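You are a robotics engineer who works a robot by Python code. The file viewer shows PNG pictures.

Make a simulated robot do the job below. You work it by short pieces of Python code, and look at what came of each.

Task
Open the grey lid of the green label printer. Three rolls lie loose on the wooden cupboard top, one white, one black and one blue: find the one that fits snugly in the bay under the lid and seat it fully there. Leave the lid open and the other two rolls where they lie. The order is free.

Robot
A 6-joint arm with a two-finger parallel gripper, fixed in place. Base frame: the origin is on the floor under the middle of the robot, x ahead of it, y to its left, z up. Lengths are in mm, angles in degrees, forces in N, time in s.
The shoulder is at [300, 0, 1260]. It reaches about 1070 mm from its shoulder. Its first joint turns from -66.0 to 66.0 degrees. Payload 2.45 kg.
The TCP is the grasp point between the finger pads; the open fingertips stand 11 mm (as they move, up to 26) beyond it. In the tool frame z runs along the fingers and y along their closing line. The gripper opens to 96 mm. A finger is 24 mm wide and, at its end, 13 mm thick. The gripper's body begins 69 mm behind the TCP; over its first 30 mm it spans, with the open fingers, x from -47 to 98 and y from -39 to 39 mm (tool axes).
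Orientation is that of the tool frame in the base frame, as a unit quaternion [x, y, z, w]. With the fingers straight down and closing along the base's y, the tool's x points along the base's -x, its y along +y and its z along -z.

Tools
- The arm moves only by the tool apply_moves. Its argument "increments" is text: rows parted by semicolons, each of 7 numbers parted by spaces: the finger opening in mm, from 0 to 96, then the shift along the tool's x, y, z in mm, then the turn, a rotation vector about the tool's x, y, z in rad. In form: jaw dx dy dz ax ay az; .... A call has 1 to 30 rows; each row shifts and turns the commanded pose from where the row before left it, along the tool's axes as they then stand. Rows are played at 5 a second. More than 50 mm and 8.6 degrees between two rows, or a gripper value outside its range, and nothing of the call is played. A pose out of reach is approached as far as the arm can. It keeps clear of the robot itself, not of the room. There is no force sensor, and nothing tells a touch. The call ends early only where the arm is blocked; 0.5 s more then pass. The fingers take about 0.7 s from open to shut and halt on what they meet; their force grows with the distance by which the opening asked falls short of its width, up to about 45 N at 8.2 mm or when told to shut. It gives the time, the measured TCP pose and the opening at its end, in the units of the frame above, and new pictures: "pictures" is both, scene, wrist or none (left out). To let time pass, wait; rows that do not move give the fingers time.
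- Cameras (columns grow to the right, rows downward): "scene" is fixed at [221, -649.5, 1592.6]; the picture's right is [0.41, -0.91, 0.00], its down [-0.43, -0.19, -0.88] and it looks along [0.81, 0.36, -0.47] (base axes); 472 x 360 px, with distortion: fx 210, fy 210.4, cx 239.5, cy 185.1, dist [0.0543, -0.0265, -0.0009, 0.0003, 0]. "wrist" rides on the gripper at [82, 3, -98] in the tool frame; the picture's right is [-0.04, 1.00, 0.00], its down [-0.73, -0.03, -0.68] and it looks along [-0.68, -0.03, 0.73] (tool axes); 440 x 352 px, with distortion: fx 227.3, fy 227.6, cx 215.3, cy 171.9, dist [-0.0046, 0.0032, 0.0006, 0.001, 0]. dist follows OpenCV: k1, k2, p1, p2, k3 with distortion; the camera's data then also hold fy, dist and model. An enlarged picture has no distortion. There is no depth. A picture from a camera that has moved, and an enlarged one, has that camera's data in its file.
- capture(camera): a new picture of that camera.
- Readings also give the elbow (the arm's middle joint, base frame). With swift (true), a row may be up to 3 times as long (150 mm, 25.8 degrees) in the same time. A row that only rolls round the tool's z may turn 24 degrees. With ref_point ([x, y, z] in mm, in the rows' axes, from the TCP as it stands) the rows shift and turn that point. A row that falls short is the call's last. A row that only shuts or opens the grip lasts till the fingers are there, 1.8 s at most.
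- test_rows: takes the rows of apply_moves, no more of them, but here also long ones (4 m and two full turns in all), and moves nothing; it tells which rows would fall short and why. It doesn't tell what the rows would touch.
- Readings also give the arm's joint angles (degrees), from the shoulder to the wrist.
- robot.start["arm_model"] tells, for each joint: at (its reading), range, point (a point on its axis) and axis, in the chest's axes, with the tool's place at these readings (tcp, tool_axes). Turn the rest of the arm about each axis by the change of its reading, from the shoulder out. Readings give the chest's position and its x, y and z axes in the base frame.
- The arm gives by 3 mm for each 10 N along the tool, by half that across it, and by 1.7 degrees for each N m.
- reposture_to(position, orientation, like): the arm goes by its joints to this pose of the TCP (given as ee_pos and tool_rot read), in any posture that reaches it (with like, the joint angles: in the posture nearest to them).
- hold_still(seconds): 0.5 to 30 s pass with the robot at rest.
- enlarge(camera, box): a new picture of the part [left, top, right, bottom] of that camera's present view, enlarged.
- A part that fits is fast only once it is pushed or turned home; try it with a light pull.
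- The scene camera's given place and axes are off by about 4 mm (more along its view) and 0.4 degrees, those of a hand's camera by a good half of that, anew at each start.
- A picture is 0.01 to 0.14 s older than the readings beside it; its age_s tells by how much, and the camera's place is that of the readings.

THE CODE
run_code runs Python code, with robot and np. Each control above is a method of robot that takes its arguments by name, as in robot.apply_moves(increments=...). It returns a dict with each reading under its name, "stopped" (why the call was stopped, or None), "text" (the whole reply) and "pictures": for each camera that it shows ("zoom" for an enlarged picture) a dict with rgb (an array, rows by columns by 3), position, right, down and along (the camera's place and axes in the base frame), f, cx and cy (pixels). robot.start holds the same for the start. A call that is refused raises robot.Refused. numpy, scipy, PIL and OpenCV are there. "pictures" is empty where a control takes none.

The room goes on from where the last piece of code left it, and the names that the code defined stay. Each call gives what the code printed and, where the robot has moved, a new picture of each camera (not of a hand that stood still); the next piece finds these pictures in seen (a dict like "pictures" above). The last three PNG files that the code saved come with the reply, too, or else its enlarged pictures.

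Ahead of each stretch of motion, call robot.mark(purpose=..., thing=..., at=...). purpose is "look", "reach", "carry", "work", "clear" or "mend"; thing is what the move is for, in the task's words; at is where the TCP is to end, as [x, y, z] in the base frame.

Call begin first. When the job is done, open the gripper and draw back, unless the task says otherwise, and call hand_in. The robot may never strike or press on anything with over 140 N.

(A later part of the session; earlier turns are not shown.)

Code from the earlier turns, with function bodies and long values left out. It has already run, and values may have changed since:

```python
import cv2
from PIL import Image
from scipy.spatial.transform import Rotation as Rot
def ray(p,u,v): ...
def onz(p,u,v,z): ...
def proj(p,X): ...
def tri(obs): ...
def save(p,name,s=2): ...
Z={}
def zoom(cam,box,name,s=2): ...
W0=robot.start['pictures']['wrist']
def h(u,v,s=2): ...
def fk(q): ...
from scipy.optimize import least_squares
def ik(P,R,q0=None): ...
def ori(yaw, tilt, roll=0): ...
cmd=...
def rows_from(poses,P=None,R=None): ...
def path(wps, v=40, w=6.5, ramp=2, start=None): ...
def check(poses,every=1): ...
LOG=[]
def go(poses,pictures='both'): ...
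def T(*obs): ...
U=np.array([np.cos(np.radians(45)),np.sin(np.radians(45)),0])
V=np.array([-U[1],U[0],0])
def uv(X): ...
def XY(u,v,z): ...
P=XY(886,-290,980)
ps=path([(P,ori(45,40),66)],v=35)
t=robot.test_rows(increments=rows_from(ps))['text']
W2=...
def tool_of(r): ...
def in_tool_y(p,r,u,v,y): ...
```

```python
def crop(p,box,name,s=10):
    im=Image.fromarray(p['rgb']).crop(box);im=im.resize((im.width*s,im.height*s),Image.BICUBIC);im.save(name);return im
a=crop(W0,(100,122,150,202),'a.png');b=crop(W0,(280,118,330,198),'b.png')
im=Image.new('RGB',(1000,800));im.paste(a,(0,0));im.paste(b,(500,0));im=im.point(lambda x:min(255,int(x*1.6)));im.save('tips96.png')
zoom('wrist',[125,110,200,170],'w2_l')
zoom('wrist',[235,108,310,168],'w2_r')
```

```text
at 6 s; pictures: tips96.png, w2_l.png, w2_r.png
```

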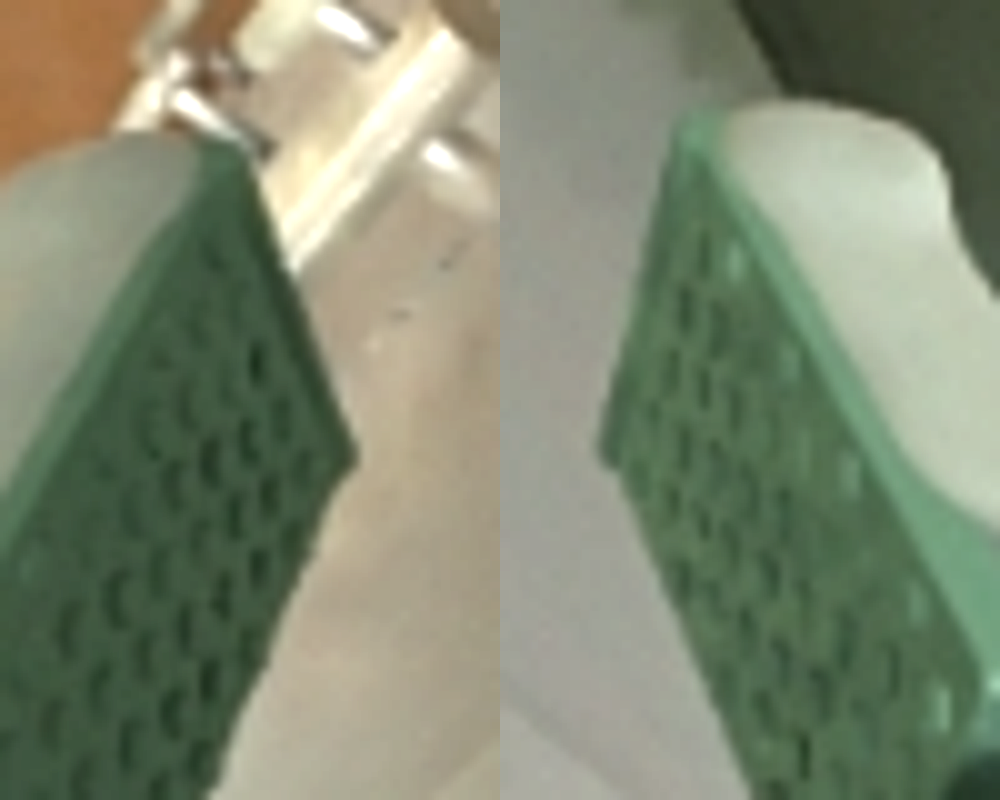

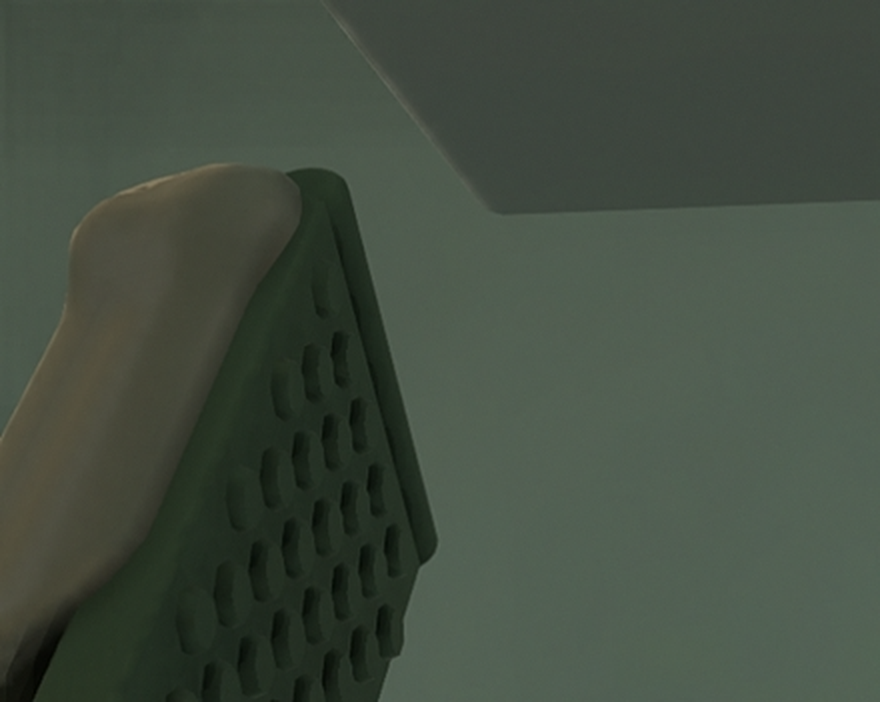

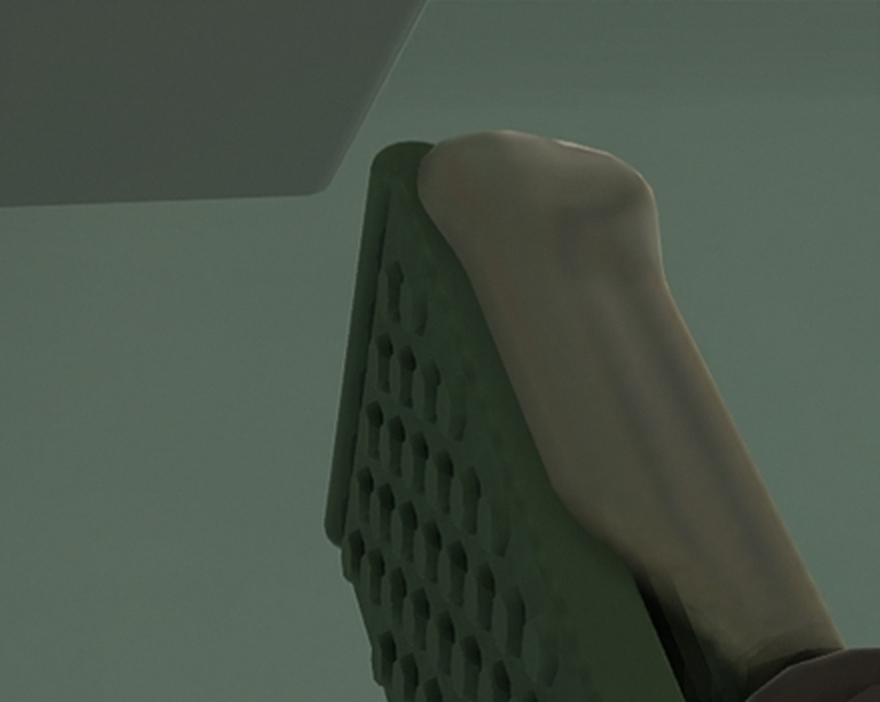

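```python
P0,R0=tool_of(robot.start)
CT=dict(position=R0.T@(W0['position']-P0),right=R0.T@W0['right'],down=R0.T@W0['down'],along=R0.T@W0['along'])
def tcam(p): q=dict(p);q.update(CT);return q
def pair(pl,l,pr,r,w):
    o,a=ray(tcam(pl),*l);o,b=ray(tcam(pr),*r)
    A=np.stack([-a,b],1);s=np.linalg.lstsq(A,np.array([0,w,0]),rcond=None)[0]
    return ((o+a*s[0]+o+b*s[1])/2).round(1),(b*s[1]-a*s[0]).round(1)
c=lambda x0,y0,u,v:(x0+u/10-.5,y0+v/10-.5)
print('96 near',pair(W0,c(100,122,247,150),W0,c(280,118,674-500,122),96.1))
print('96 far',pair(W0,c(100,122,360,458),W0,c(280,118,598-500,450),96.1))
print('66 near',pair(Z['w2_l'],h(346,180),Z['w2_r'],h(372,160),66))
print('66 far',pair(Z['w2_l'],h(438,545),Z['w2_r'],h(324,528),66))
for z in (914,):
  for n,pts in (('w2_pr',((219,535),(619,520),(709,352),(97,380))),('w1_pr',((68,659),(482,645),(709,440),(126,462)))):
    print(n,[uv(onz(Z[n],*h(*x),z)) for x in pts])
print('front bottom edge',[uv(onz(Z['w2_pr'],*h(*x),907.3)) for x in ((115,342),(690,316))])
```

```text
96 near (array([12.9, -3. ,  8.8]), array([ 0.3, 96.1,  0.2]))
96 far (array([-10.3,  -3.1,   8.6]), array([-0. , 96.1, -0. ]))
66 near (array([13.1, -2.9, 18.8]), array([-0.2, 66. , -0.1]))
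66 far (array([-10.4,  -2.9,  18.8]), array([ 0.1, 66. ,  0.1]))
w2_pr [array([1023.1, -349.8,  914. ]), array([1023.6, -234.3,  914. ]), array([ 929.4, -233.5,  914. ]), array([ 929.8, -350.1,  914. ])]
w1_pr [array([1020.4, -350.8,  914. ]), array([1021. , -235.3,  914. ]), array([ 927.5, -235.6,  914. ]), array([ 926.9, -350.9,  914. ])]
front bottom edge [array([ 928.2, -346.2,  907.3]), array([ 928.3, -236.9,  907.3])]
at 6 s; pictures: none, as the robot has not moved
```

```python
CM=np.stack([CT['right'],CT['down'],CT['along']],1);DC=np.array([-1.3,3.0,1.8])
def fix(p):
    if p.get('fixed'): return p
    Rt=np.stack([p['right'],p['down'],p['along']],1)@np.linalg.inv(CM)
    q=dict(p);q['position']=p['position']+Rt@DC;q['fixed']=True;return q
for n in list(Z):
    if n.startswith('w'): Z[n]=fix(Z[n])
def zoom(cam,box,name,s=2):
    p=robot.enlarge(camera=cam,box=box)['pictures']['zoom']
    if cam=='wrist': p=fix(p)
    Z[name]=p; save(p,name+'.png',s); return p
HG=np.array([1024.,909.]);PV=np.array([934.5,922.5]);VH=-289.2;PT=np.array([7,0,19.8])
def lidpose(th,tilt,jaw,HG=HG):
    a=np.radians(th);d=PV-HG
    q=HG+np.array([d[0]*np.cos(a)+d[1]*np.sin(a),-d[0]*np.sin(a)+d[1]*np.cos(a)])
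    R=ori(45,tilt);return XY(q[0],VH,q[1])-R@PT,R,jaw
G=lidpose(0,40,56);print(uv(G[0]))
ps=path([G],v=22)
for th,tl in ((0,40),(30,31),(60,22),(90,13),(105,10),(115,10)):
    p_,R_,_=lidpose(th,tl,36);print(th,uv(p_),*ik(p_,R_,cmd['q']))
robot.mark(purpose='reach',thing='grey lid of the label printer',at=G[0].round().tolist())
r=go(ps)
zoom('wrist',[150,80,270,176],'w3_h')
```

```text
[ 927.1 -289.2  942.2]
0 [ 927.1 -289.2  942.2] [-37.262  28.521   0.    101.608   4.97  -90.389  -5.912] 3.3155782984504137e-13
30 [ 949.  -289.2  986. ] [ -37.88    38.512    0.      94.324    3.747 -102.011   -5.334] 2.3768164839274093e-12
60 [ 990.  -289.2 1014.2] [ -38.613   49.606    0.      79.385    2.503 -107.102   -5.193] 2.0918139842234364e-13
90 [1039.9 -289.2 1019.4] [ -39.291   62.016    0.      55.729    1.331 -104.807   -5.228] 6.045473009832825e-10
105 [1063.7 -289.2 1012.7] [-39.537  68.844   0.     40.614   0.965 -99.505  -5.226] 7.004891187238543e-13
115 [1077.5 -289.2 1005.1] [-39.628  72.524   0.     31.727   0.938 -94.297  -5.226] 1.4309054735838862e-09
t 7.3 stopped None pos [860.0, 450.1, 942.6] err [-0.1 -1.   0.4] rot err [-0.06  0.2   0.32] w 56.1 q [-37.4, 28.6, 0.0, 102.0, 5.0, -90.9, -6.0]
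at 7 s; pictures: scene, wrist, w3_h.png
```

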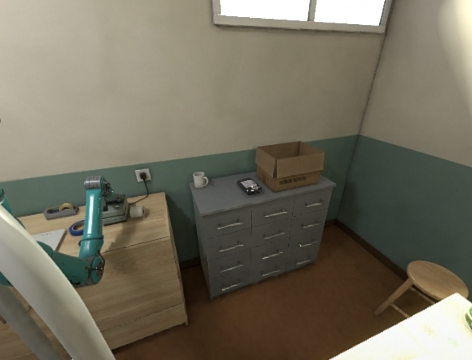

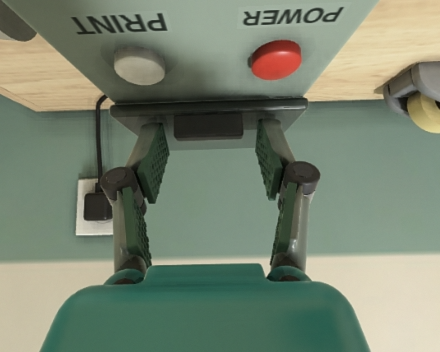

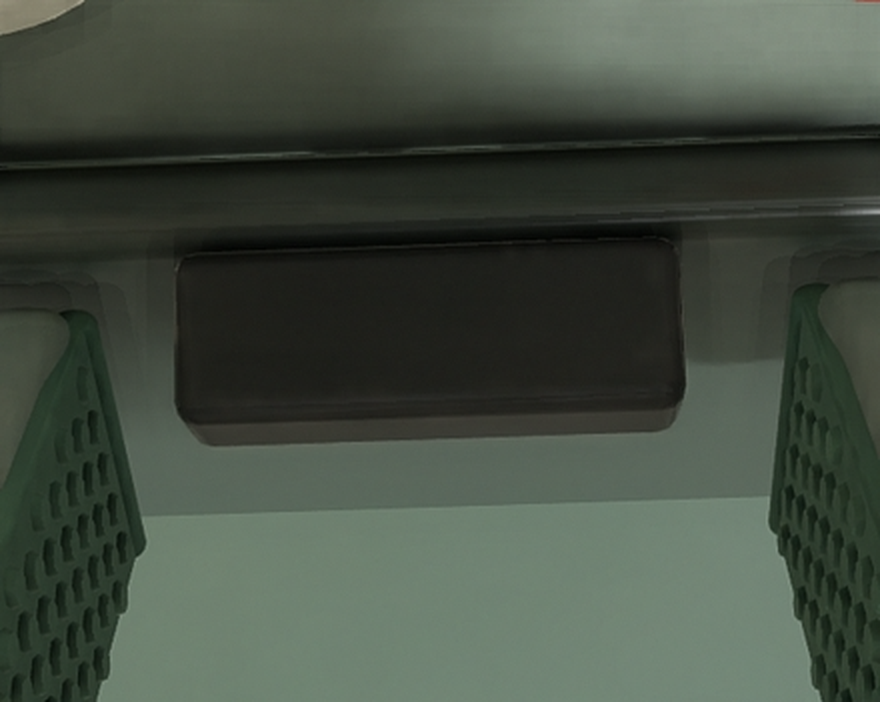

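```python
for nm,o in dict(hFL=(('w2_h',581,549),('w1_h',516,296),('w3_h',685,392)),hFR=(('w2_h',133,570),('w1_h',157,311),('w3_h',177,412)),hBR=(('w2_h',152,609),('w1_h',131,355),('w3_h',204,446)),hBL=(('w2_h',574,592),('w1_h',478,342),('w3_h',671,430)),
  hFLb=(('w2_h',578,412),('w1_h',499,196),('w3_h',678,237)),hFRb=(('w2_h',131,432),('w1_h',135,211),('w3_h',177,257))).items():
    X,e=T(*o);print(nm,uv(X),e)
```

```text
hFL [ 931.3 -268.5  926.3] [0.9 1.  0.6]
hFR [ 929.4 -308.5  927.4] [0.8 0.8 0.3]
hBR [ 938.3 -308.2  927.5] [0.6 0.8 0.5]
hBL [ 939.1 -268.8  927.2] [0.7 0.9 0.5]
hFLb [ 931.1 -268.3  913.6] [0.7 0.7 0.4]
hFRb [ 930.6 -308.7  914. ] [0.6 0.7 0.3]
at 7 s; pictures: none, as the robot has not moved
```

```python
VH=-290.2
robot.mark(purpose='reach',thing='grey lid of the label printer',at=lidpose(0,40,36)[0].round().tolist())
r=go([lidpose(0,40,36)]*3,pictures='wrist')
zoom('wrist',[150,80,270,176],'w4_h')
```

```text
t 8.4 stopped None pos [860.2, 451.2, 944.4] err [-0.6  0.8  2.2] rot err [-0.15  0.16  0.28] w 39.7 q [-37.3, 28.7, 0.0, 102.0, 4.9, -91.0, -6.0]
at 8 s; pictures: scene, wrist, w4_h.png
```

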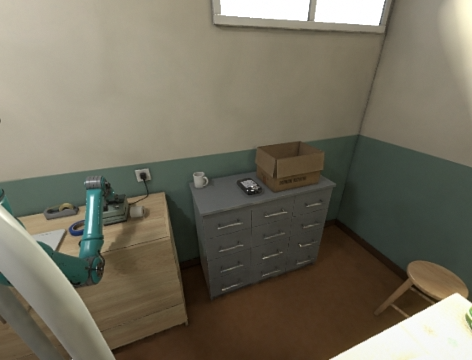

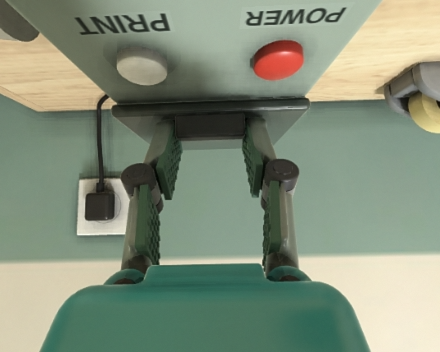

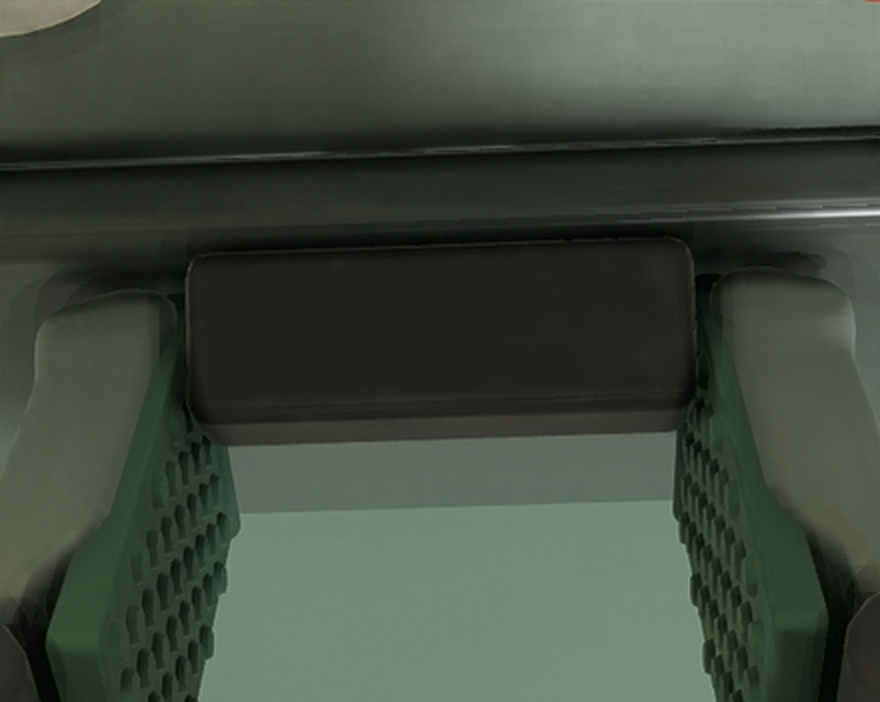

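```python
tl=lambda th:40-30*min(th,100)/100
ths=[1.5,5,11,18,25,32,39,45,49,50]
ps=[lidpose(t,tl(t),36) for t in ths]
t=robot.test_rows(increments=rows_from(ps))['text'];print(t)
if t.startswith('every'):
    robot.mark(purpose='work',thing='grey lid of the label printer',at=ps[-1][0].round().tolist())
    r=go(ps)
    zoom('wrist',[100,0,320,176],'w5_pr')
    zoom('scene',[85,170,150,230],'s5_g')
```

```text
every row is in reach
t 10.7 stopped None pos [893.3, 484.1, 1009.8] err [-1.2  0.   2.7] rot err [-0.31  0.02 -0.27] w 39.7 q [-38.5, 46.0, 0.0, 85.9, 2.7, -107.0, -5.0]
at 11 s; pictures: scene, wrist, w5_pr.png, s5_g.png
```

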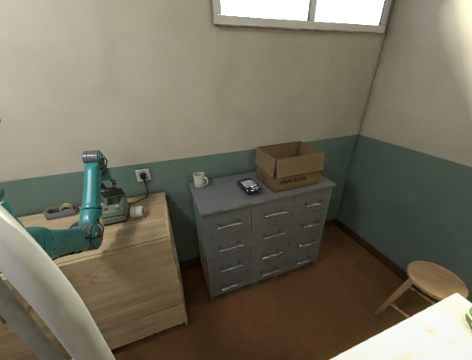

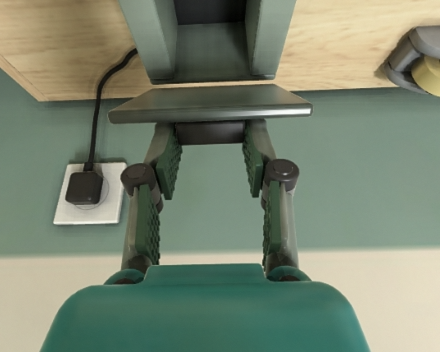

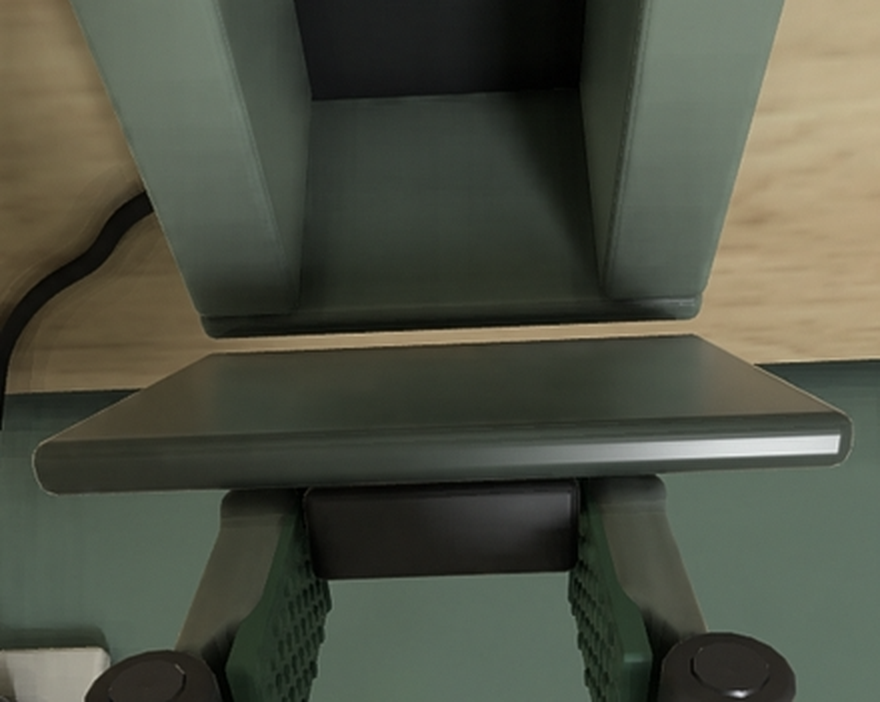

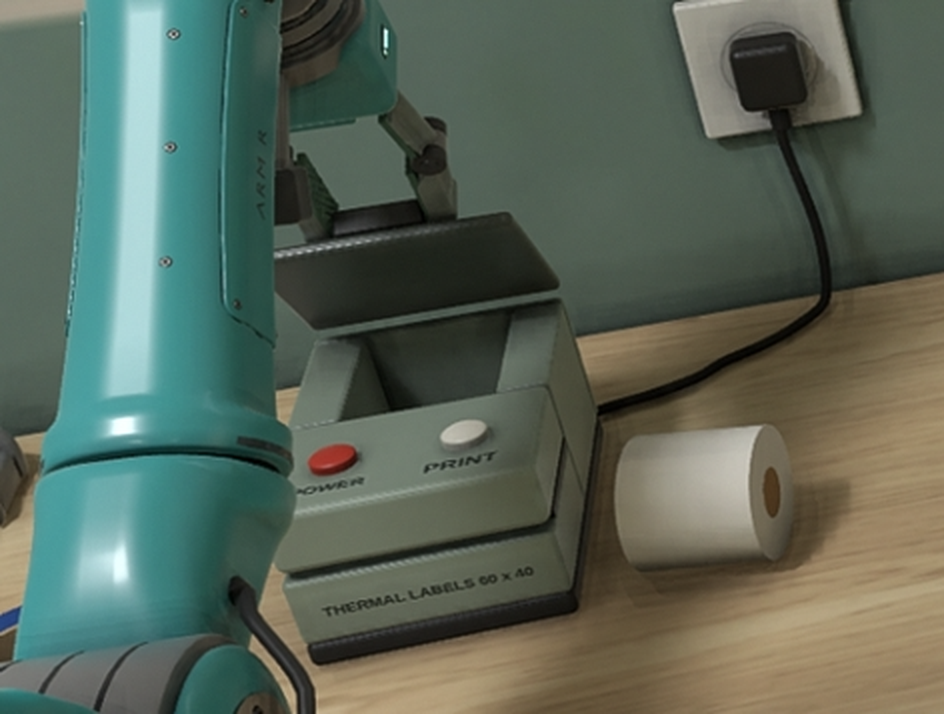

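```python
def pairw(p,l,r,w,dirv=None):
    dirv=V if dirv is None else dirv
    o,a=ray(p,*h(*l));o,b=ray(p,*h(*r))
    s=np.linalg.lstsq(np.stack([-a,b],1),w*dirv,rcond=None)[0]
    return uv((o+a*s[0]+o+b*s[1])/2),uv(b*s[1]-a*s[0])
p=Z['w5_pr']
print('lid rear',pairw(p,(208,354),(698,335),116.3))
print('lid front low',pairw(p,(32,450),(853,418),116.8))
print('lid front top',pairw(p,(36,492),(851,460),116.8))
print('handle top',pairw(p,(315,578),(577,569),40))
print('body rear',[uv(onz(p,*h(*x),906.5)) for x in ((203,337),(700,319))])
print('side walls',[uv(onz(p,*h(*x),906.5)) for x in ((216,0),(296,300),(645,0),(608,290),(72,0),(192,310),(783,0),(707,290))])
print('floor',pairw(p,(311,100),(580,88),67))
zoom('wrist',[130,0,300,100],'w5_b')
```

```text
lid rear (array([1025.5, -290.1,  907.4]), array([  0.2, 116.3,   0.2]))
lid front low (array([ 963.3, -289.7,  981.9]), array([ -0.1, 116.8,  -0.1]))
lid front top (array([ 966.4, -289.8,  986.8]), array([ -0.2, 116.8,  -0.2]))
handle top (array([ 979.1, -289.5,  995.5]), array([-0., 40., -0.]))
body rear [array([1020.8, -348.1,  906.5]), array([1021.6, -232.2,  906.5])]
side walls [array([ 948.9, -323.9,  906.5]), array([1010.9, -324.1,  906.5]), array([ 952.2, -255. ,  906.5]), array([1011.9, -254.5,  906.5]), array([ 947.7, -346.8,  906.5]), array([1012.5, -348.1,  906.5]), array([ 953.3, -232.6,  906.5]), array([1013.1, -232.4,  906.5])]
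floor (array([1009.9, -290.1,  842.1]), array([ 0.2, 67. ,  0.2]))
at 11 s; pictures: w5_b.png
```

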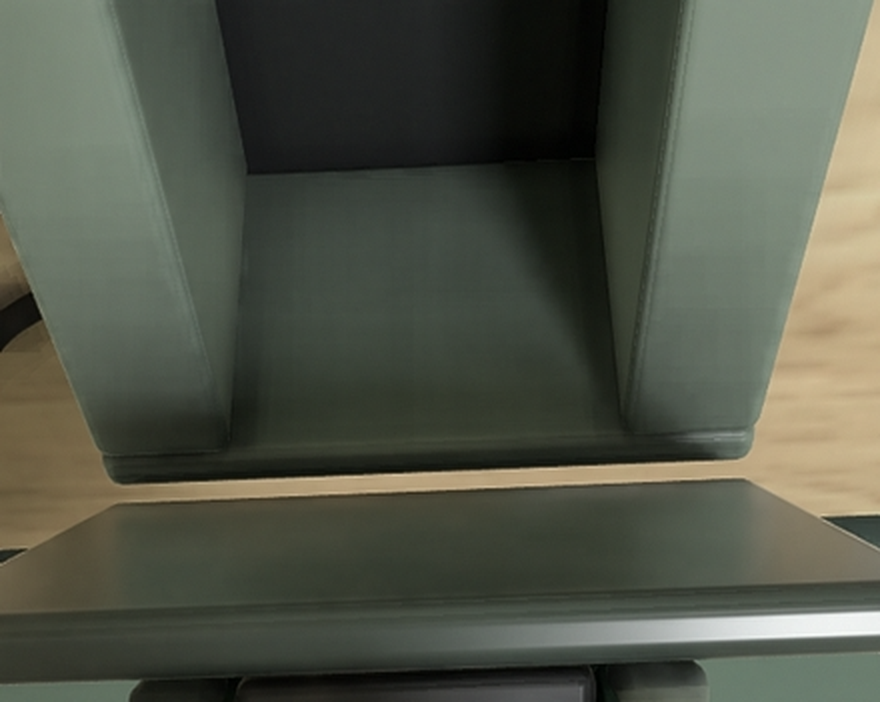

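```python
ths=[52,57,64,71,78,85,91,95,97]
ps=[lidpose(t,tl(t),36) for t in ths]
t=robot.test_rows(increments=rows_from(ps))['text'];print(t)
if t.startswith('every'):
    robot.mark(purpose='work',thing='grey lid of the label printer',at=ps[-1][0].round().tolist())
    r=go(ps)
    zoom('wrist',[100,0,320,176],'w6_pr')
    zoom('scene',[85,165,155,230],'s6_g')
```

```text
every row is in reach
t 13.1 stopped None pos [948.2, 538.8, 1018.7] err [-0.5  0.5  1.7] rot err [-0.52  0.25 -0.03] w 39.7 q [-39.5, 65.9, 0.0, 48.4, 0.8, -103.8, -5.2]
at 13 s; pictures: scene, wrist, w6_pr.png, s6_g.png
```

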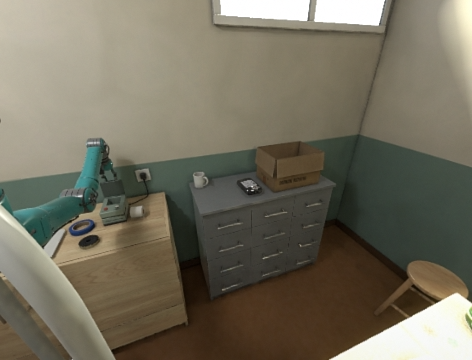

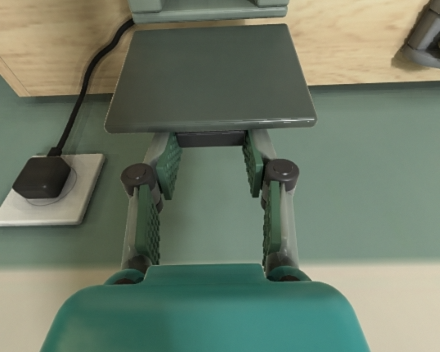

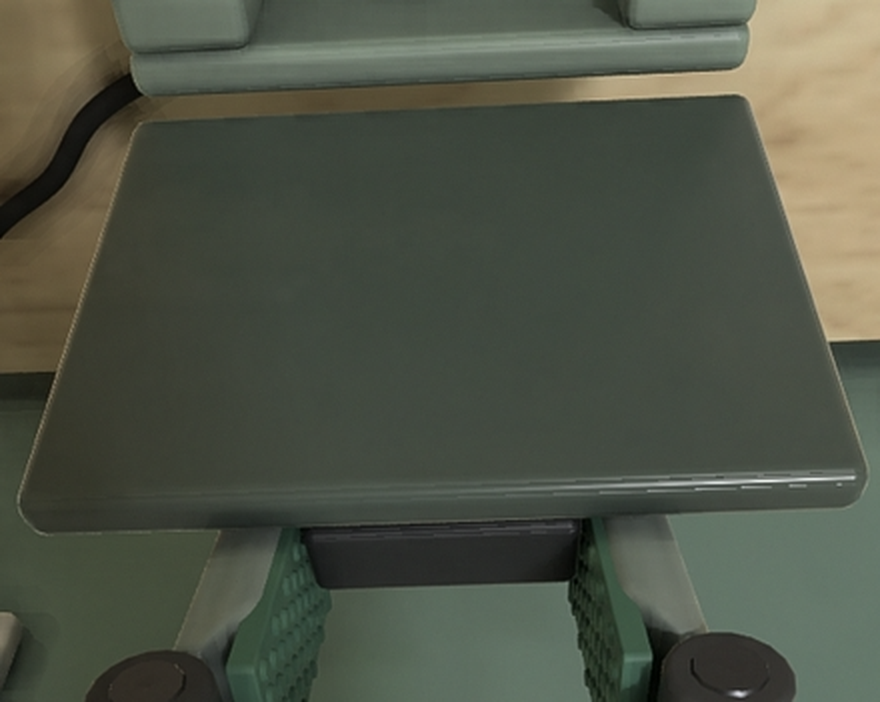

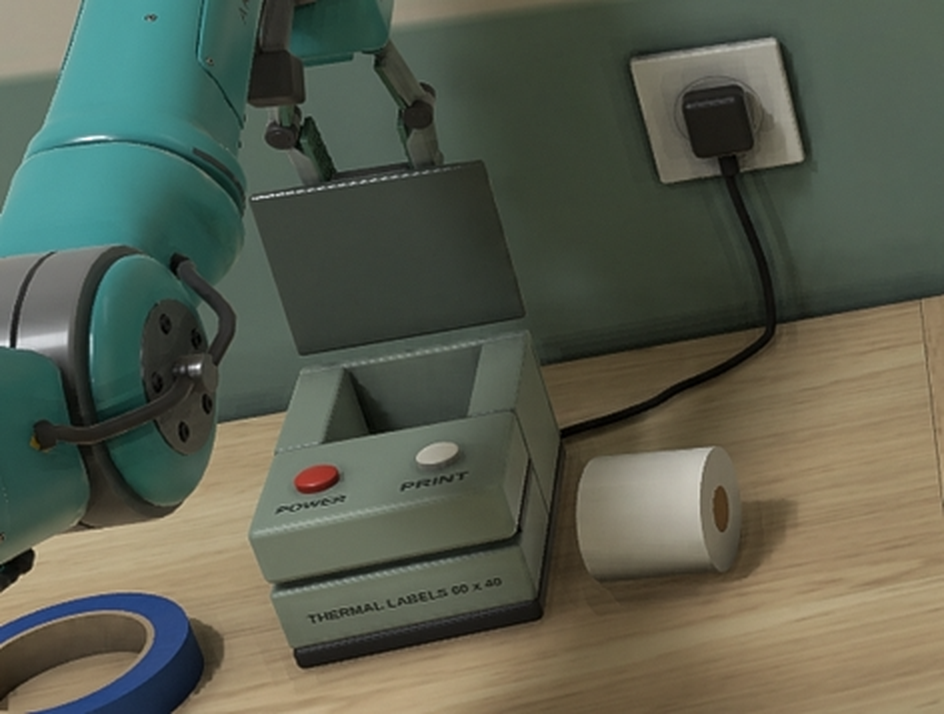

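```python
p=Z['w6_pr']
a=pairw(p,(135,124),(747,95),116.3)[0];b=pairw(p,(18,500),(869,471),116.8)[0]
print(a,b,'angle',np.degrees(np.arctan2(b[2]-a[2],-(b[0]-a[0]))))
print('rear wall',[uv(onz(p,*h(*x),906.5)) for x in ((140,97),(745,68),(132,55),(748,25),(247,47),(630,28))])
# scene camera: correct its pitch/offset with known printer points
Xs=np.array([XY(892.2,-315.6,909.2),XY(892.6,-258.2,909.0),XY(1025.2,-348.2,913.5),XY(1025.2,-232,913.5),XY(930.5,-232,913),XY(930.5,-348.2,913)])
px=np.array([h(*x) for x in ((392,337),(217,370),(517,142),(191,196),(147,322),(498,263))])
def adj(p,x):
    R=Rot.from_rotvec(x[:3]).as_matrix();q=dict(p)
    for k in('right','down','along'):q[k]=R@p[k]
    q['position']=p['position']+x[3:];return q
res=least_squares(lambda x:np.r_[(proj(adj(Z['s_pr'],x),Xs)-px).ravel()/1.0,x[:3]/np.radians(.4),x[3:]/4],np.zeros(6));SX=res.x
print(np.degrees(SX[:3]),SX[3:],res.fun[:12])
sp=adj(Z['s_pr'],SX);s6=adj(Z['s6_g'],SX)
print('bay top',[uv(onz(s6,*h(*x),906.5)) for x in ((343,370),(482,346),(323,443),(467,417))])
print('buttons now',[uv(onz(s6,*h(*x),909.2)) for x in ((437,453),(317,476))])
for z in (815,820,825,830):print(z,'base',[uv(onz(sp,*h(*x),z)) for x in ((190,645),(543,577),(577,335))])
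print('top front',[uv(onz(sp,*h(*x),906.5)) for x in ((120,452),(485,392))])
zoom('scene',[122,198,152,223],'s6_roll');zoom('scene',[62,212,112,254],'s6_others')
```

```text
[1024.9 -290.1  908.7] [1035.9 -289.6 1002.7] angle 96.67446904711758
rear wall [array([1021.1, -346.5,  906.5]), array([1021.2, -232.6,  906.5]), array([1014.3, -345.7,  906.5]), array([1014.4, -233.5,  906.5]), array([1013.9, -324.3,  906.5]), array([1014. , -254.7,  906.5])]
[ 0.007  0.316 -0.003] [-6.622 -4.389  0.169] [ 0.137  1.636 -1.572  1.104  1.989 -1.063 -0.366 -0.855 -0.315  0.18
  0.371 -1.037]
bay top [array([1011. , -254.4,  906.5]), array([1011.9, -324.4,  906.5]), array([ 931.9, -255.8,  906.5]), array([ 932.7, -324.6,  906.5])]
buttons now [array([ 894.9, -314.8,  909.2]), array([ 893.4, -259.3,  909.2])]
815 base [array([ 864.5, -229.8,  815. ]), array([ 862.5, -346. ,  815. ]), array([1034.9, -345.6,  815. ])]
820 base [array([ 857. , -232.3,  820. ]), array([ 855. , -347.7,  820. ]), array([1026.2, -347.3,  820. ])]
825 base [array([ 849.4, -234.7,  825. ]), array([ 847.5, -349.4,  825. ]), array([1017.6, -349. ,  825. ])]
830 base [array([ 841.9, -237.2,  830. ]), array([ 839.9, -351.1,  830. ]), array([1008.9, -350.8,  830. ])]
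top front [array([ 853.5, -234.4,  906.5]), array([ 848.4, -349.3,  906.5])]
at 13 s; pictures: s6_roll.png, s6_others.png
```

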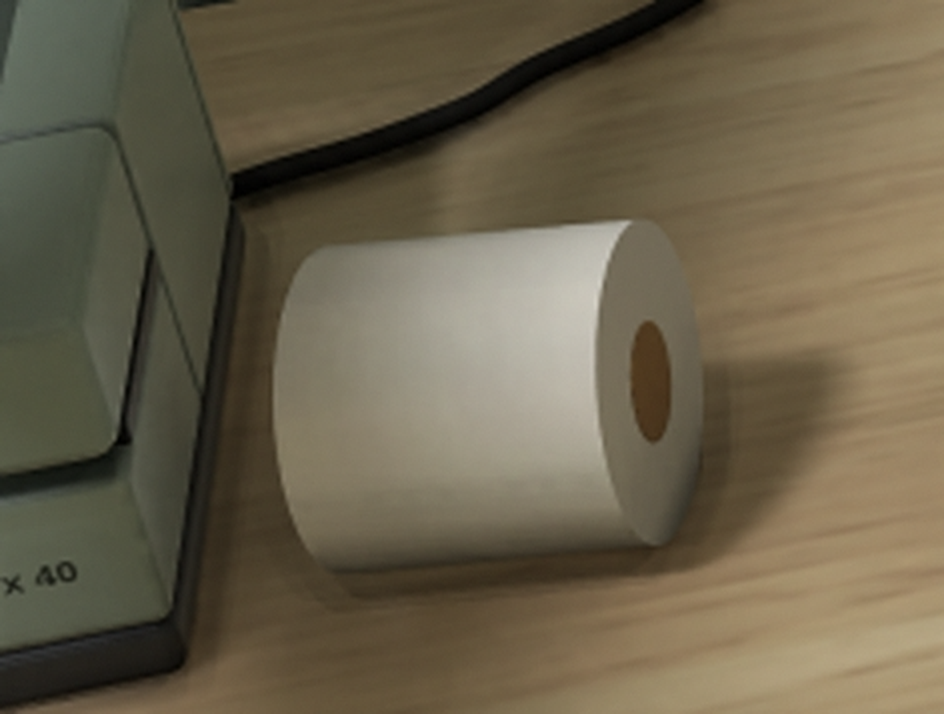

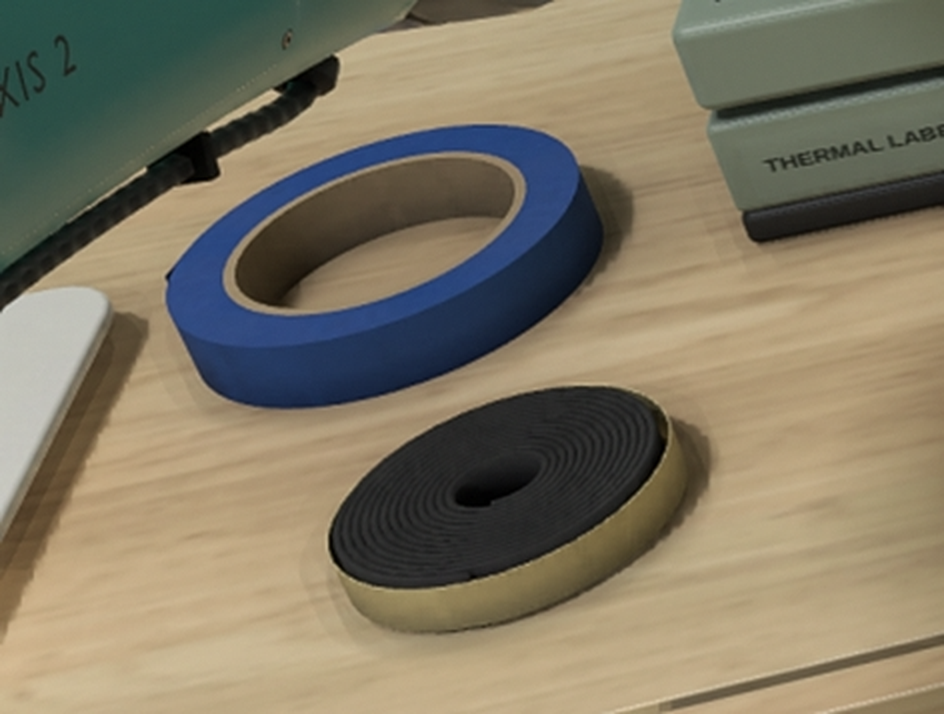

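```python
sr=adj(Z['s6_roll'],SX);so=adj(Z['s6_others'],SX)
def circ(C,ax,r,n=360):
    e1=np.cross(ax,[0,0,1.]);e1/=np.linalg.norm(e1);e2=np.cross(ax,e1);t=np.linspace(0,2*np.pi,n,endpoint=False)
    return C+r*(np.outer(np.cos(t),e1)+np.outer(np.sin(t),e2))
def cyl(x):
    u,v,z,yaw,r,L=x;ax=np.array([-np.sin(np.radians(yaw)),np.cos(np.radians(yaw)),0]);C=XY(u,v,z)
    return circ(C-ax*L/2,ax,r),circ(C+ax*L/2,ax,r),C-ax*L/2
def sd(P2,pts):
    hull=cv2.convexHull(P2.astype(np.float32));return [cv2.pointPolygonTest(hull,tuple(map(float,q)),True) for q in pts]
W2f=fix(W2)
obs_s=[h(*x) for x in((273,400),(283,310),(310,255),(400,241),(600,222),(640,220),(690,285),(704,400),(695,490),(660,545),(500,558),(350,572),(300,535))]
obs_face=[h(*x) for x in((596,370),(606,262),(610,480))]
obs_w=[h(*x) for x in((159,10),(163,150),(176,272),(250,291),(550,326),(612,322),(655,190),(686,10))]
def f(x):
    a,b,c0=cyl(x);A=np.r_[a,b]
    return np.r_[sd(proj(sr,A),obs_s),sd(proj(sr,a),obs_face),(proj(sr,c0)[0]-h(651,381)),np.array(sd(proj(Z['w1_roll'],A),obs_w))*.7,(x[2]-x[4]-823)*1.0]
res=least_squares(f,[890,-410,852,36,29,62],diff_step=1e-4);RX=res.x;print(RX,res.fun.round(1))
print('blue',[uv(onz(so,*h(*x),823+19)) for x in((166,300),(578,170))],'black',[uv(onz(so,*h(*x),823+12)) for x in((326,548),(671,420))])
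im=cv2.resize(W2['rgb'],None,fx=2,fy=2,interpolation=cv2.INTER_CUBIC).copy()
for q in proj(W2f,np.r_[cyl(RX)[0],cyl(RX)[1]][::4]): cv2.circle(im,tuple(int(k) for k in(q*2+.5)),1,(255,0,0),-1)
Image.fromarray(im).save('ov.png')
```

```text
[ 884.154 -411.817  852.426   32.643   33.677   62.554] [ 0.2  0.  -0.4 -0.3 -1.9 -1.3 -1.6 -1.4 -1.8 -0.8 -0.1 -0.7  0.6  0.5
 -1.6  0.4 -0.7  1.   1.8  1.2  1.5  1.8  2.4  0.4 -0.1 -0.8 -4.3]
blue [array([855.2, -75.5, 842. ]), array([ 884.5, -183.8,  842. ])] black [array([ 718.1, -148. ,  835. ]), array([ 744.6, -232.1,  835. ])]
at 13 s; pictures: ov.png
```

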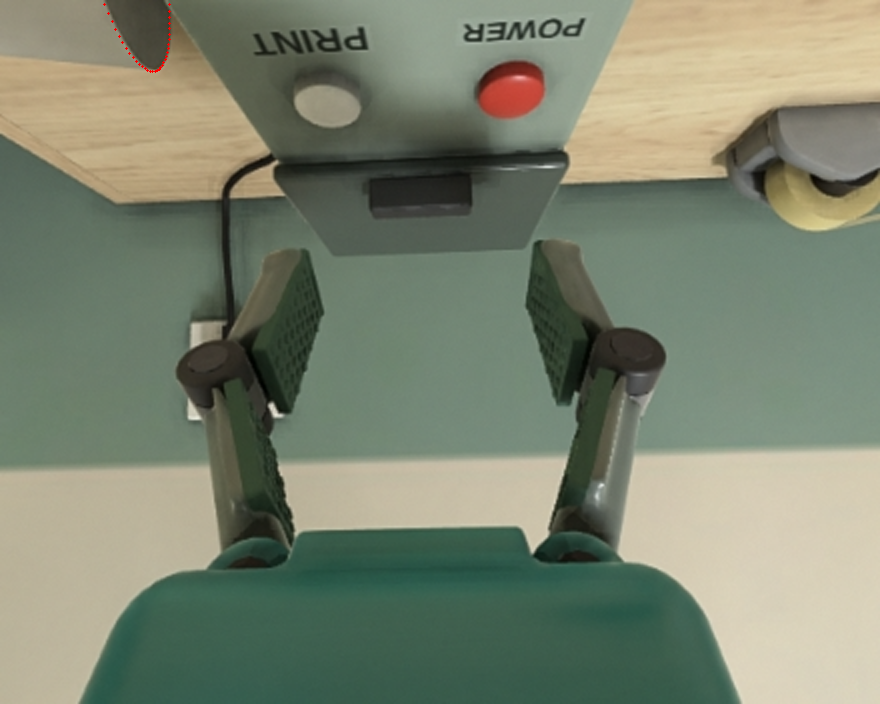

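```python
robot.mark(purpose='clear',thing='grey lid of the label printer',at=cmd['P'].round().tolist())
r=go([(cmd['P'],cmd['R'],54)])
p=zoom('wrist',[100,0,320,176],'w7_pr')
q=tcam(Z['w2_f'])
for x in (12,14,16):
    o,d=ray(q,*h(532,398));o=o+DC;a=o+d*(x-o[0])/d[0]
    o,d=ray(q,*h(634,428));o=o+DC;b=o+d*(x-o[0])/d[0]
    o,d=ray(q,*h(478,343));o=o+DC;c_=o+d*(x-3-o[0])/d[0]
    print(a,b,c_)
```

```text
t 14.6 stopped None pos [948.6, 539.7, 1015.8] err [-0.1  1.4 -1.2] rot err [ 0.04  0.11 -0.1 ] w 53.8 q [-39.4, 65.5, 0.0, 48.8, 1.1, -103.3, -5.1]
[ 12.     46.928 -24.321] [ 12.     53.111 -27.778] [  9.     46.493 -14.526]
[ 14.     45.748 -26.413] [ 14.     51.753 -29.77 ] [ 11.     45.374 -16.802]
[ 16.     44.568 -28.505] [ 16.     50.394 -31.762] [ 13.     44.255 -19.079]
at 15 s; pictures: scene, wrist, w7_pr.png
```

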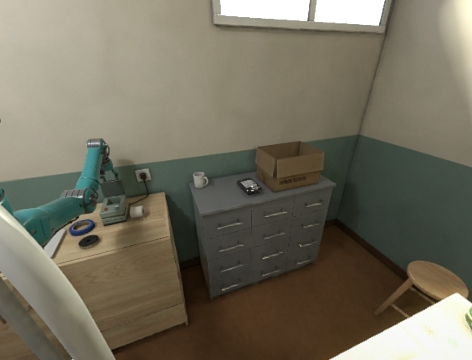

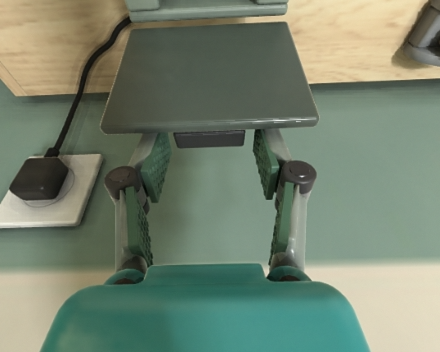

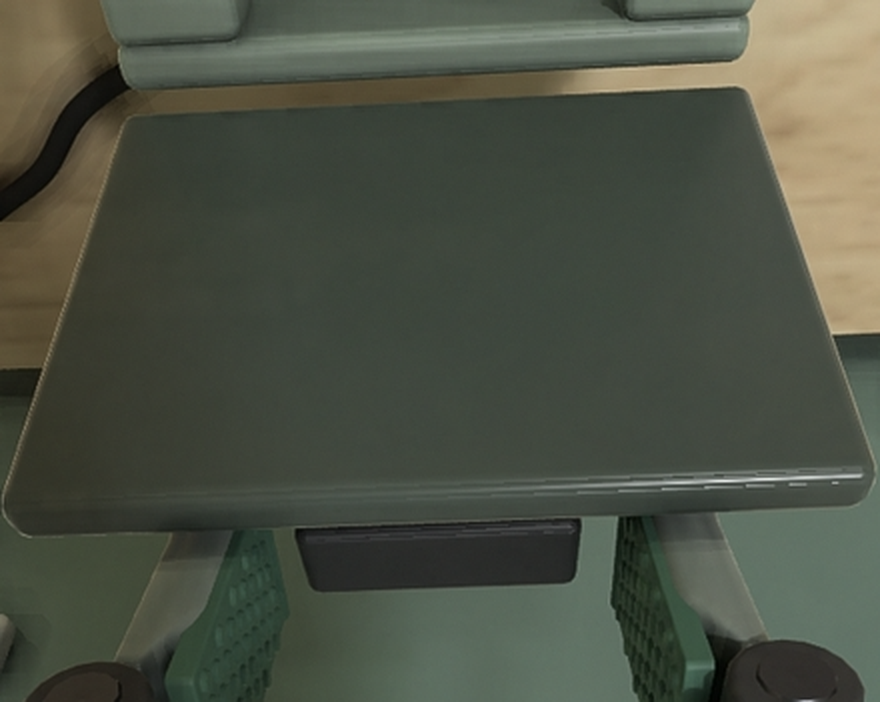

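```python
PA=XY(935,-360,1005)
ps=path([(XY(1051,-290,1040),ori(45,12),56),(XY(1020,-300,1050),ori(44,16),62),(PA,ori(40,21),74)],v=28)
for x in ps: print(uv(x[0]))
check(ps,3)
```

```text
[1052.6 -289.7 1025.9]
[1047.6 -290.9 1044. ]
[1019.8 -300.1 1050. ]
[ 992.6 -312.7 1045.9]
[ 970.7 -327.2 1035.9]
[ 952.3 -342.9 1021.9]
[ 939.6 -355.3 1009.7]
[ 935. -360. 1005.]
0 [ 949.  539. 1026.] [ -39.   66.    0.   48.    1. -103.   -5.] 0.0 elbow [ 628.  270. 1118.]
3 [ 923.  481. 1046.] [ -37.   55.    0.   74.    2. -112.   -5.] 0.0 elbow [ 610.  236. 1040.]
6 [ 916.  413. 1010.] [ -33.   46.    0.   87.    3. -112.   -6.] 0.0 elbow [591. 190. 978.]
7 [ 916.  407. 1005.] [ -33.   45.    0.   88.    3. -112.   -6.] 0.0 elbow [588. 185. 972.]
every row is in reach
at 15 s; pictures: scene, wrist
```

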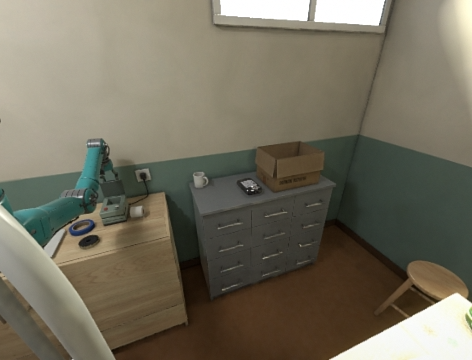

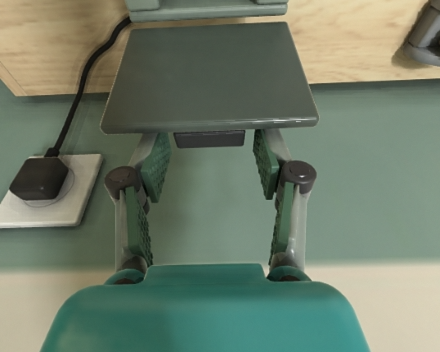

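```python
ps=path([(XY(1053,-290,1042),ori(45,12),56),(XY(1020,-300,1052),ori(44,16),62),(PA,ori(40,21),74)],v=28)
t=robot.test_rows(increments=rows_from(ps))['text'];print(t)
if t.startswith('every'):
    robot.mark(purpose='clear',thing='grey lid of the label printer',at=ps[1][0].round().tolist())
    robot.mark(purpose='reach',thing='white roll',at=PA.round().tolist())
    r=go(ps)
    zoom('wrist',[180,0,380,160],'w8_pr')
    zoom('scene',[85,165,155,230],'s8_g')
```

```text
every row is in reach
t 17.8 stopped None pos [915.6, 406.7, 1007.1] err [-0.1  0.1  2.1] rot err [0.11 0.19 0.11] w 73.8 q [-32.6, 44.7, 0.0, 89.0, 3.0, -112.8, -5.8]
at 18 s; pictures: scene, wrist, w8_pr.png, s8_g.png
```

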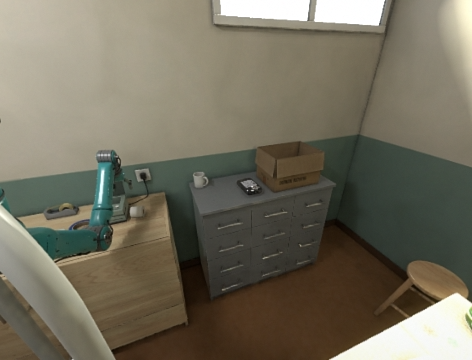

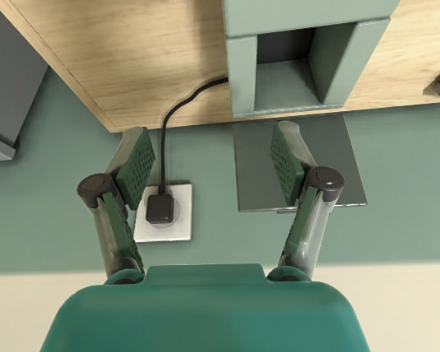

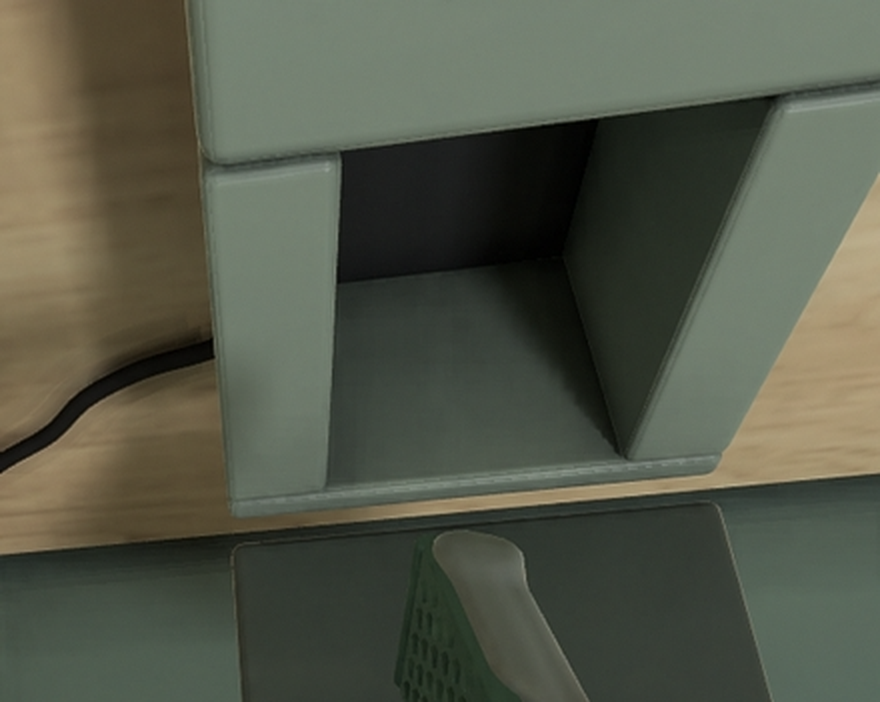

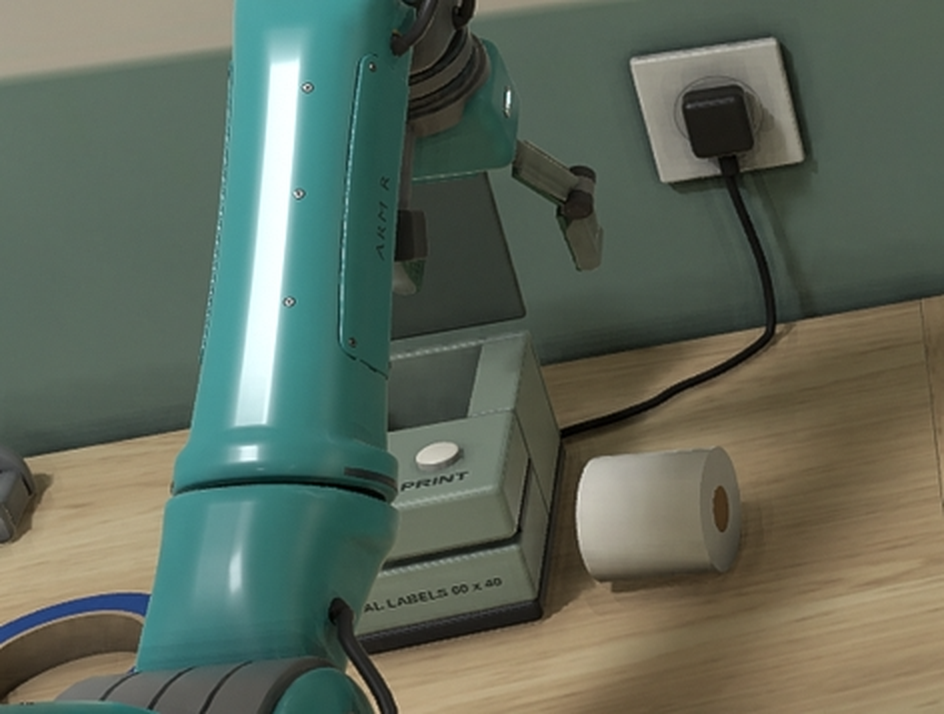

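```python
p=Z['w8_pr']
X,e=T(('w8_pr',564,256),('w5_b',596,158));print('floor corner',uv(X),e)
X,e=T(('w8_pr',626,458),('w5_b',622,433),('w6_pr',626,27));print('rear left top',uv(X),e)
X,e=T(('w8_pr',327,487),('w5_b',231,450),('w6_pr',248,48));print('rear right top',uv(X),e)
X,e=T(('w8_pr',233,514),('w5_b',110,484),('w6_pr',138,97));print('rear right outer',uv(X),e)
X,e=T(('w8_pr',718,470),('w5_b',750,458),('w6_pr',747,68));print('rear left outer',uv(X),e)
for z in (905,906.5):print([uv(onz(p,*h(*x),z)) for x in ((341,153),(327,487),(778,96),(626,458),(205,162),(233,514),(718,470))])
w=fix(seen['wrist']) if False else fix(LOG[-1]['pictures']['wrist'])
print('lid',pairw(p,(231,546),(718,502),116.3))
zoom('wrist',[220,140,390,230],'w8_lid')
```

```text
floor corner [1015.1 -255.4  833.6] [0.6 0.6]
rear left top [1014.2 -255.4  905.2] [1.1 1.1 0.1]
rear right top [1014.5 -324.2  905.1] [1.1 1.  0.3]
rear right outer [1021.5 -347.3  905. ] [1.2 1.1 0.2]
rear left outer [1022.  -231.9  904.6] [0.9 1.  0.1]
[array([ 931.4, -324. ,  905. ]), array([1013.1, -323.9,  905. ]), array([ 931.3, -255.5,  905. ]), array([1012.9, -255.4,  905. ]), array([ 929.9, -346.5,  905. ]), array([1019.7, -346.7,  905. ]), array([1020.1, -232.4,  905. ])]
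[array([ 930.4, -324.2,  906.5]), array([1011.3, -324.1,  906.5]), array([ 930.3, -256.4,  906.5]), array([1011.1, -256.2,  906.5]), array([ 928.9, -346.5,  906.5]), array([1017.9, -346.7,  906.5]), array([1018.3, -233.5,  906.5])]
lid (array([1026. , -289.7,  909.8]), array([ -0. , 116.3,  -0. ]))
at 18 s; pictures: w8_lid.png
```

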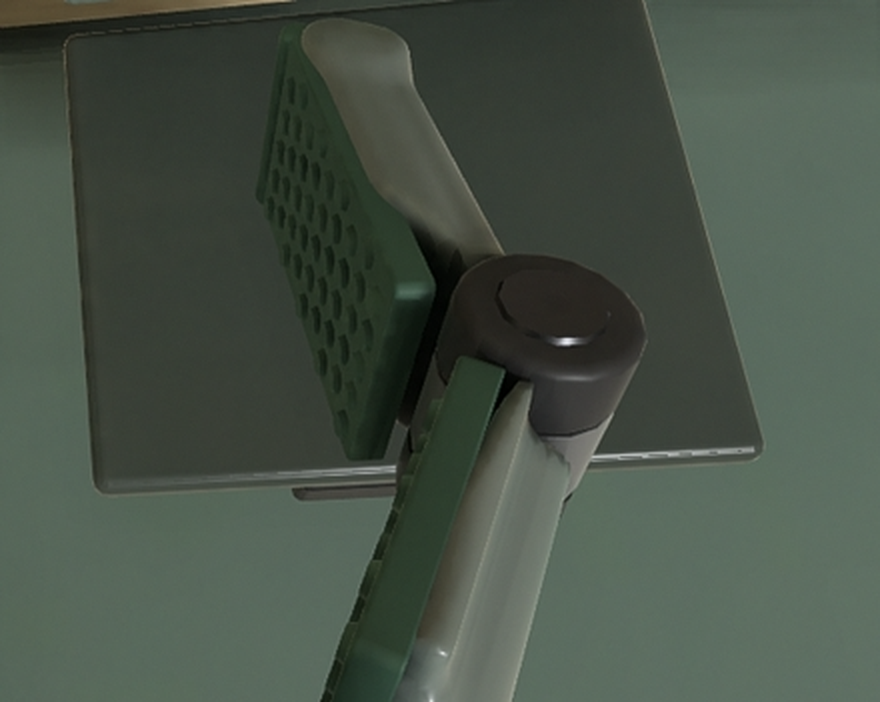

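```python
print('lid top',pairw(Z['w8_lid'],(94,484),(764,449),116.8))
RC=XY(*RX[:3]);ry=RX[3]
def rollpose(C,yaw,tilt,d,jaw):
    R=ori(yaw,tilt);return C-R[:,2]*d,R,jaw
for tlt in (10,14,18,22):
    for d in (47,85):
        p_,R_,_=rollpose(RC,ry,tlt,d,76);print(tlt,d,uv(p_),ik(p_,R_,cmd['q'])[0].round(1))
BC=XY(973,-289.8,0)
for tlt,z in ((0,881),(4,881),(8,881),(8,950),(12,950),(16,950)):
    p_,R_,_=rollpose(BC+[0,0,z],45,tlt,47,76);print(tlt,z,uv(p_),ik(p_,R_,cmd['q'])[0].round(1))
```

```text
lid top (array([1037.4, -288.9, 1003.7]), array([ -0. , 116.8,  -0.1]))
10 47 [ 876.2 -410.1  898.7] [ -28.1   37.4    0.    86.4    0.9 -113.8   -4.1]
10 85 [ 869.7 -408.7  936.1] [ -28.    39.1    0.    89.4    0.9 -118.5   -4.1]
14 47 [ 873.  -409.4  898. ] [ -27.9   35.     0.    90.1    1.2 -111.2   -4.1]
14 85 [ 864.1 -407.4  934.9] [ -27.9   36.5    0.    93.6    1.3 -116.1   -4.1]
18 47 [ 870.  -408.7  897.1] [ -27.8   32.7    0.    93.5    1.6 -108.3   -4.1]
18 85 [ 858.5 -406.2  933.3] [ -27.7   33.9    0.    97.4    1.7 -113.4   -4. ]
22 47 [ 867. -408.  896.] [ -27.7   30.3    0.    96.7    1.9 -105.1   -4.1]
22 85 [ 853.1 -405.   931.2] [ -27.5   31.3    0.   101.     2.  -110.4   -4. ]
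0 881 [ 973.  -289.8  928. ] [ -39.1   54.1    0.    59.     0.  -113.1   -5.9]
4 881 [ 969.7 -289.8  927.9] [ -39.    51.1    0.    64.8    0.5 -112.    -5.8]
8 881 [ 966.5 -289.8  927.5] [ -38.8   48.4    0.    70.     0.9 -110.4   -5.8]
8 950 [ 966.5 -289.8  996.5] [ -38.8   52.8    0.    72.1    1.  -116.9   -5.7]
12 950 [ 963.2 -289.8  996. ] [ -38.7   50.3    0.    76.8    1.5 -115.1   -5.6]
16 950 [ 960.  -289.8  995.2] [ -38.5   47.8    0.    81.1    2.  -113.    -5.5]
at 18 s; pictures: none, as the robot has not moved
```

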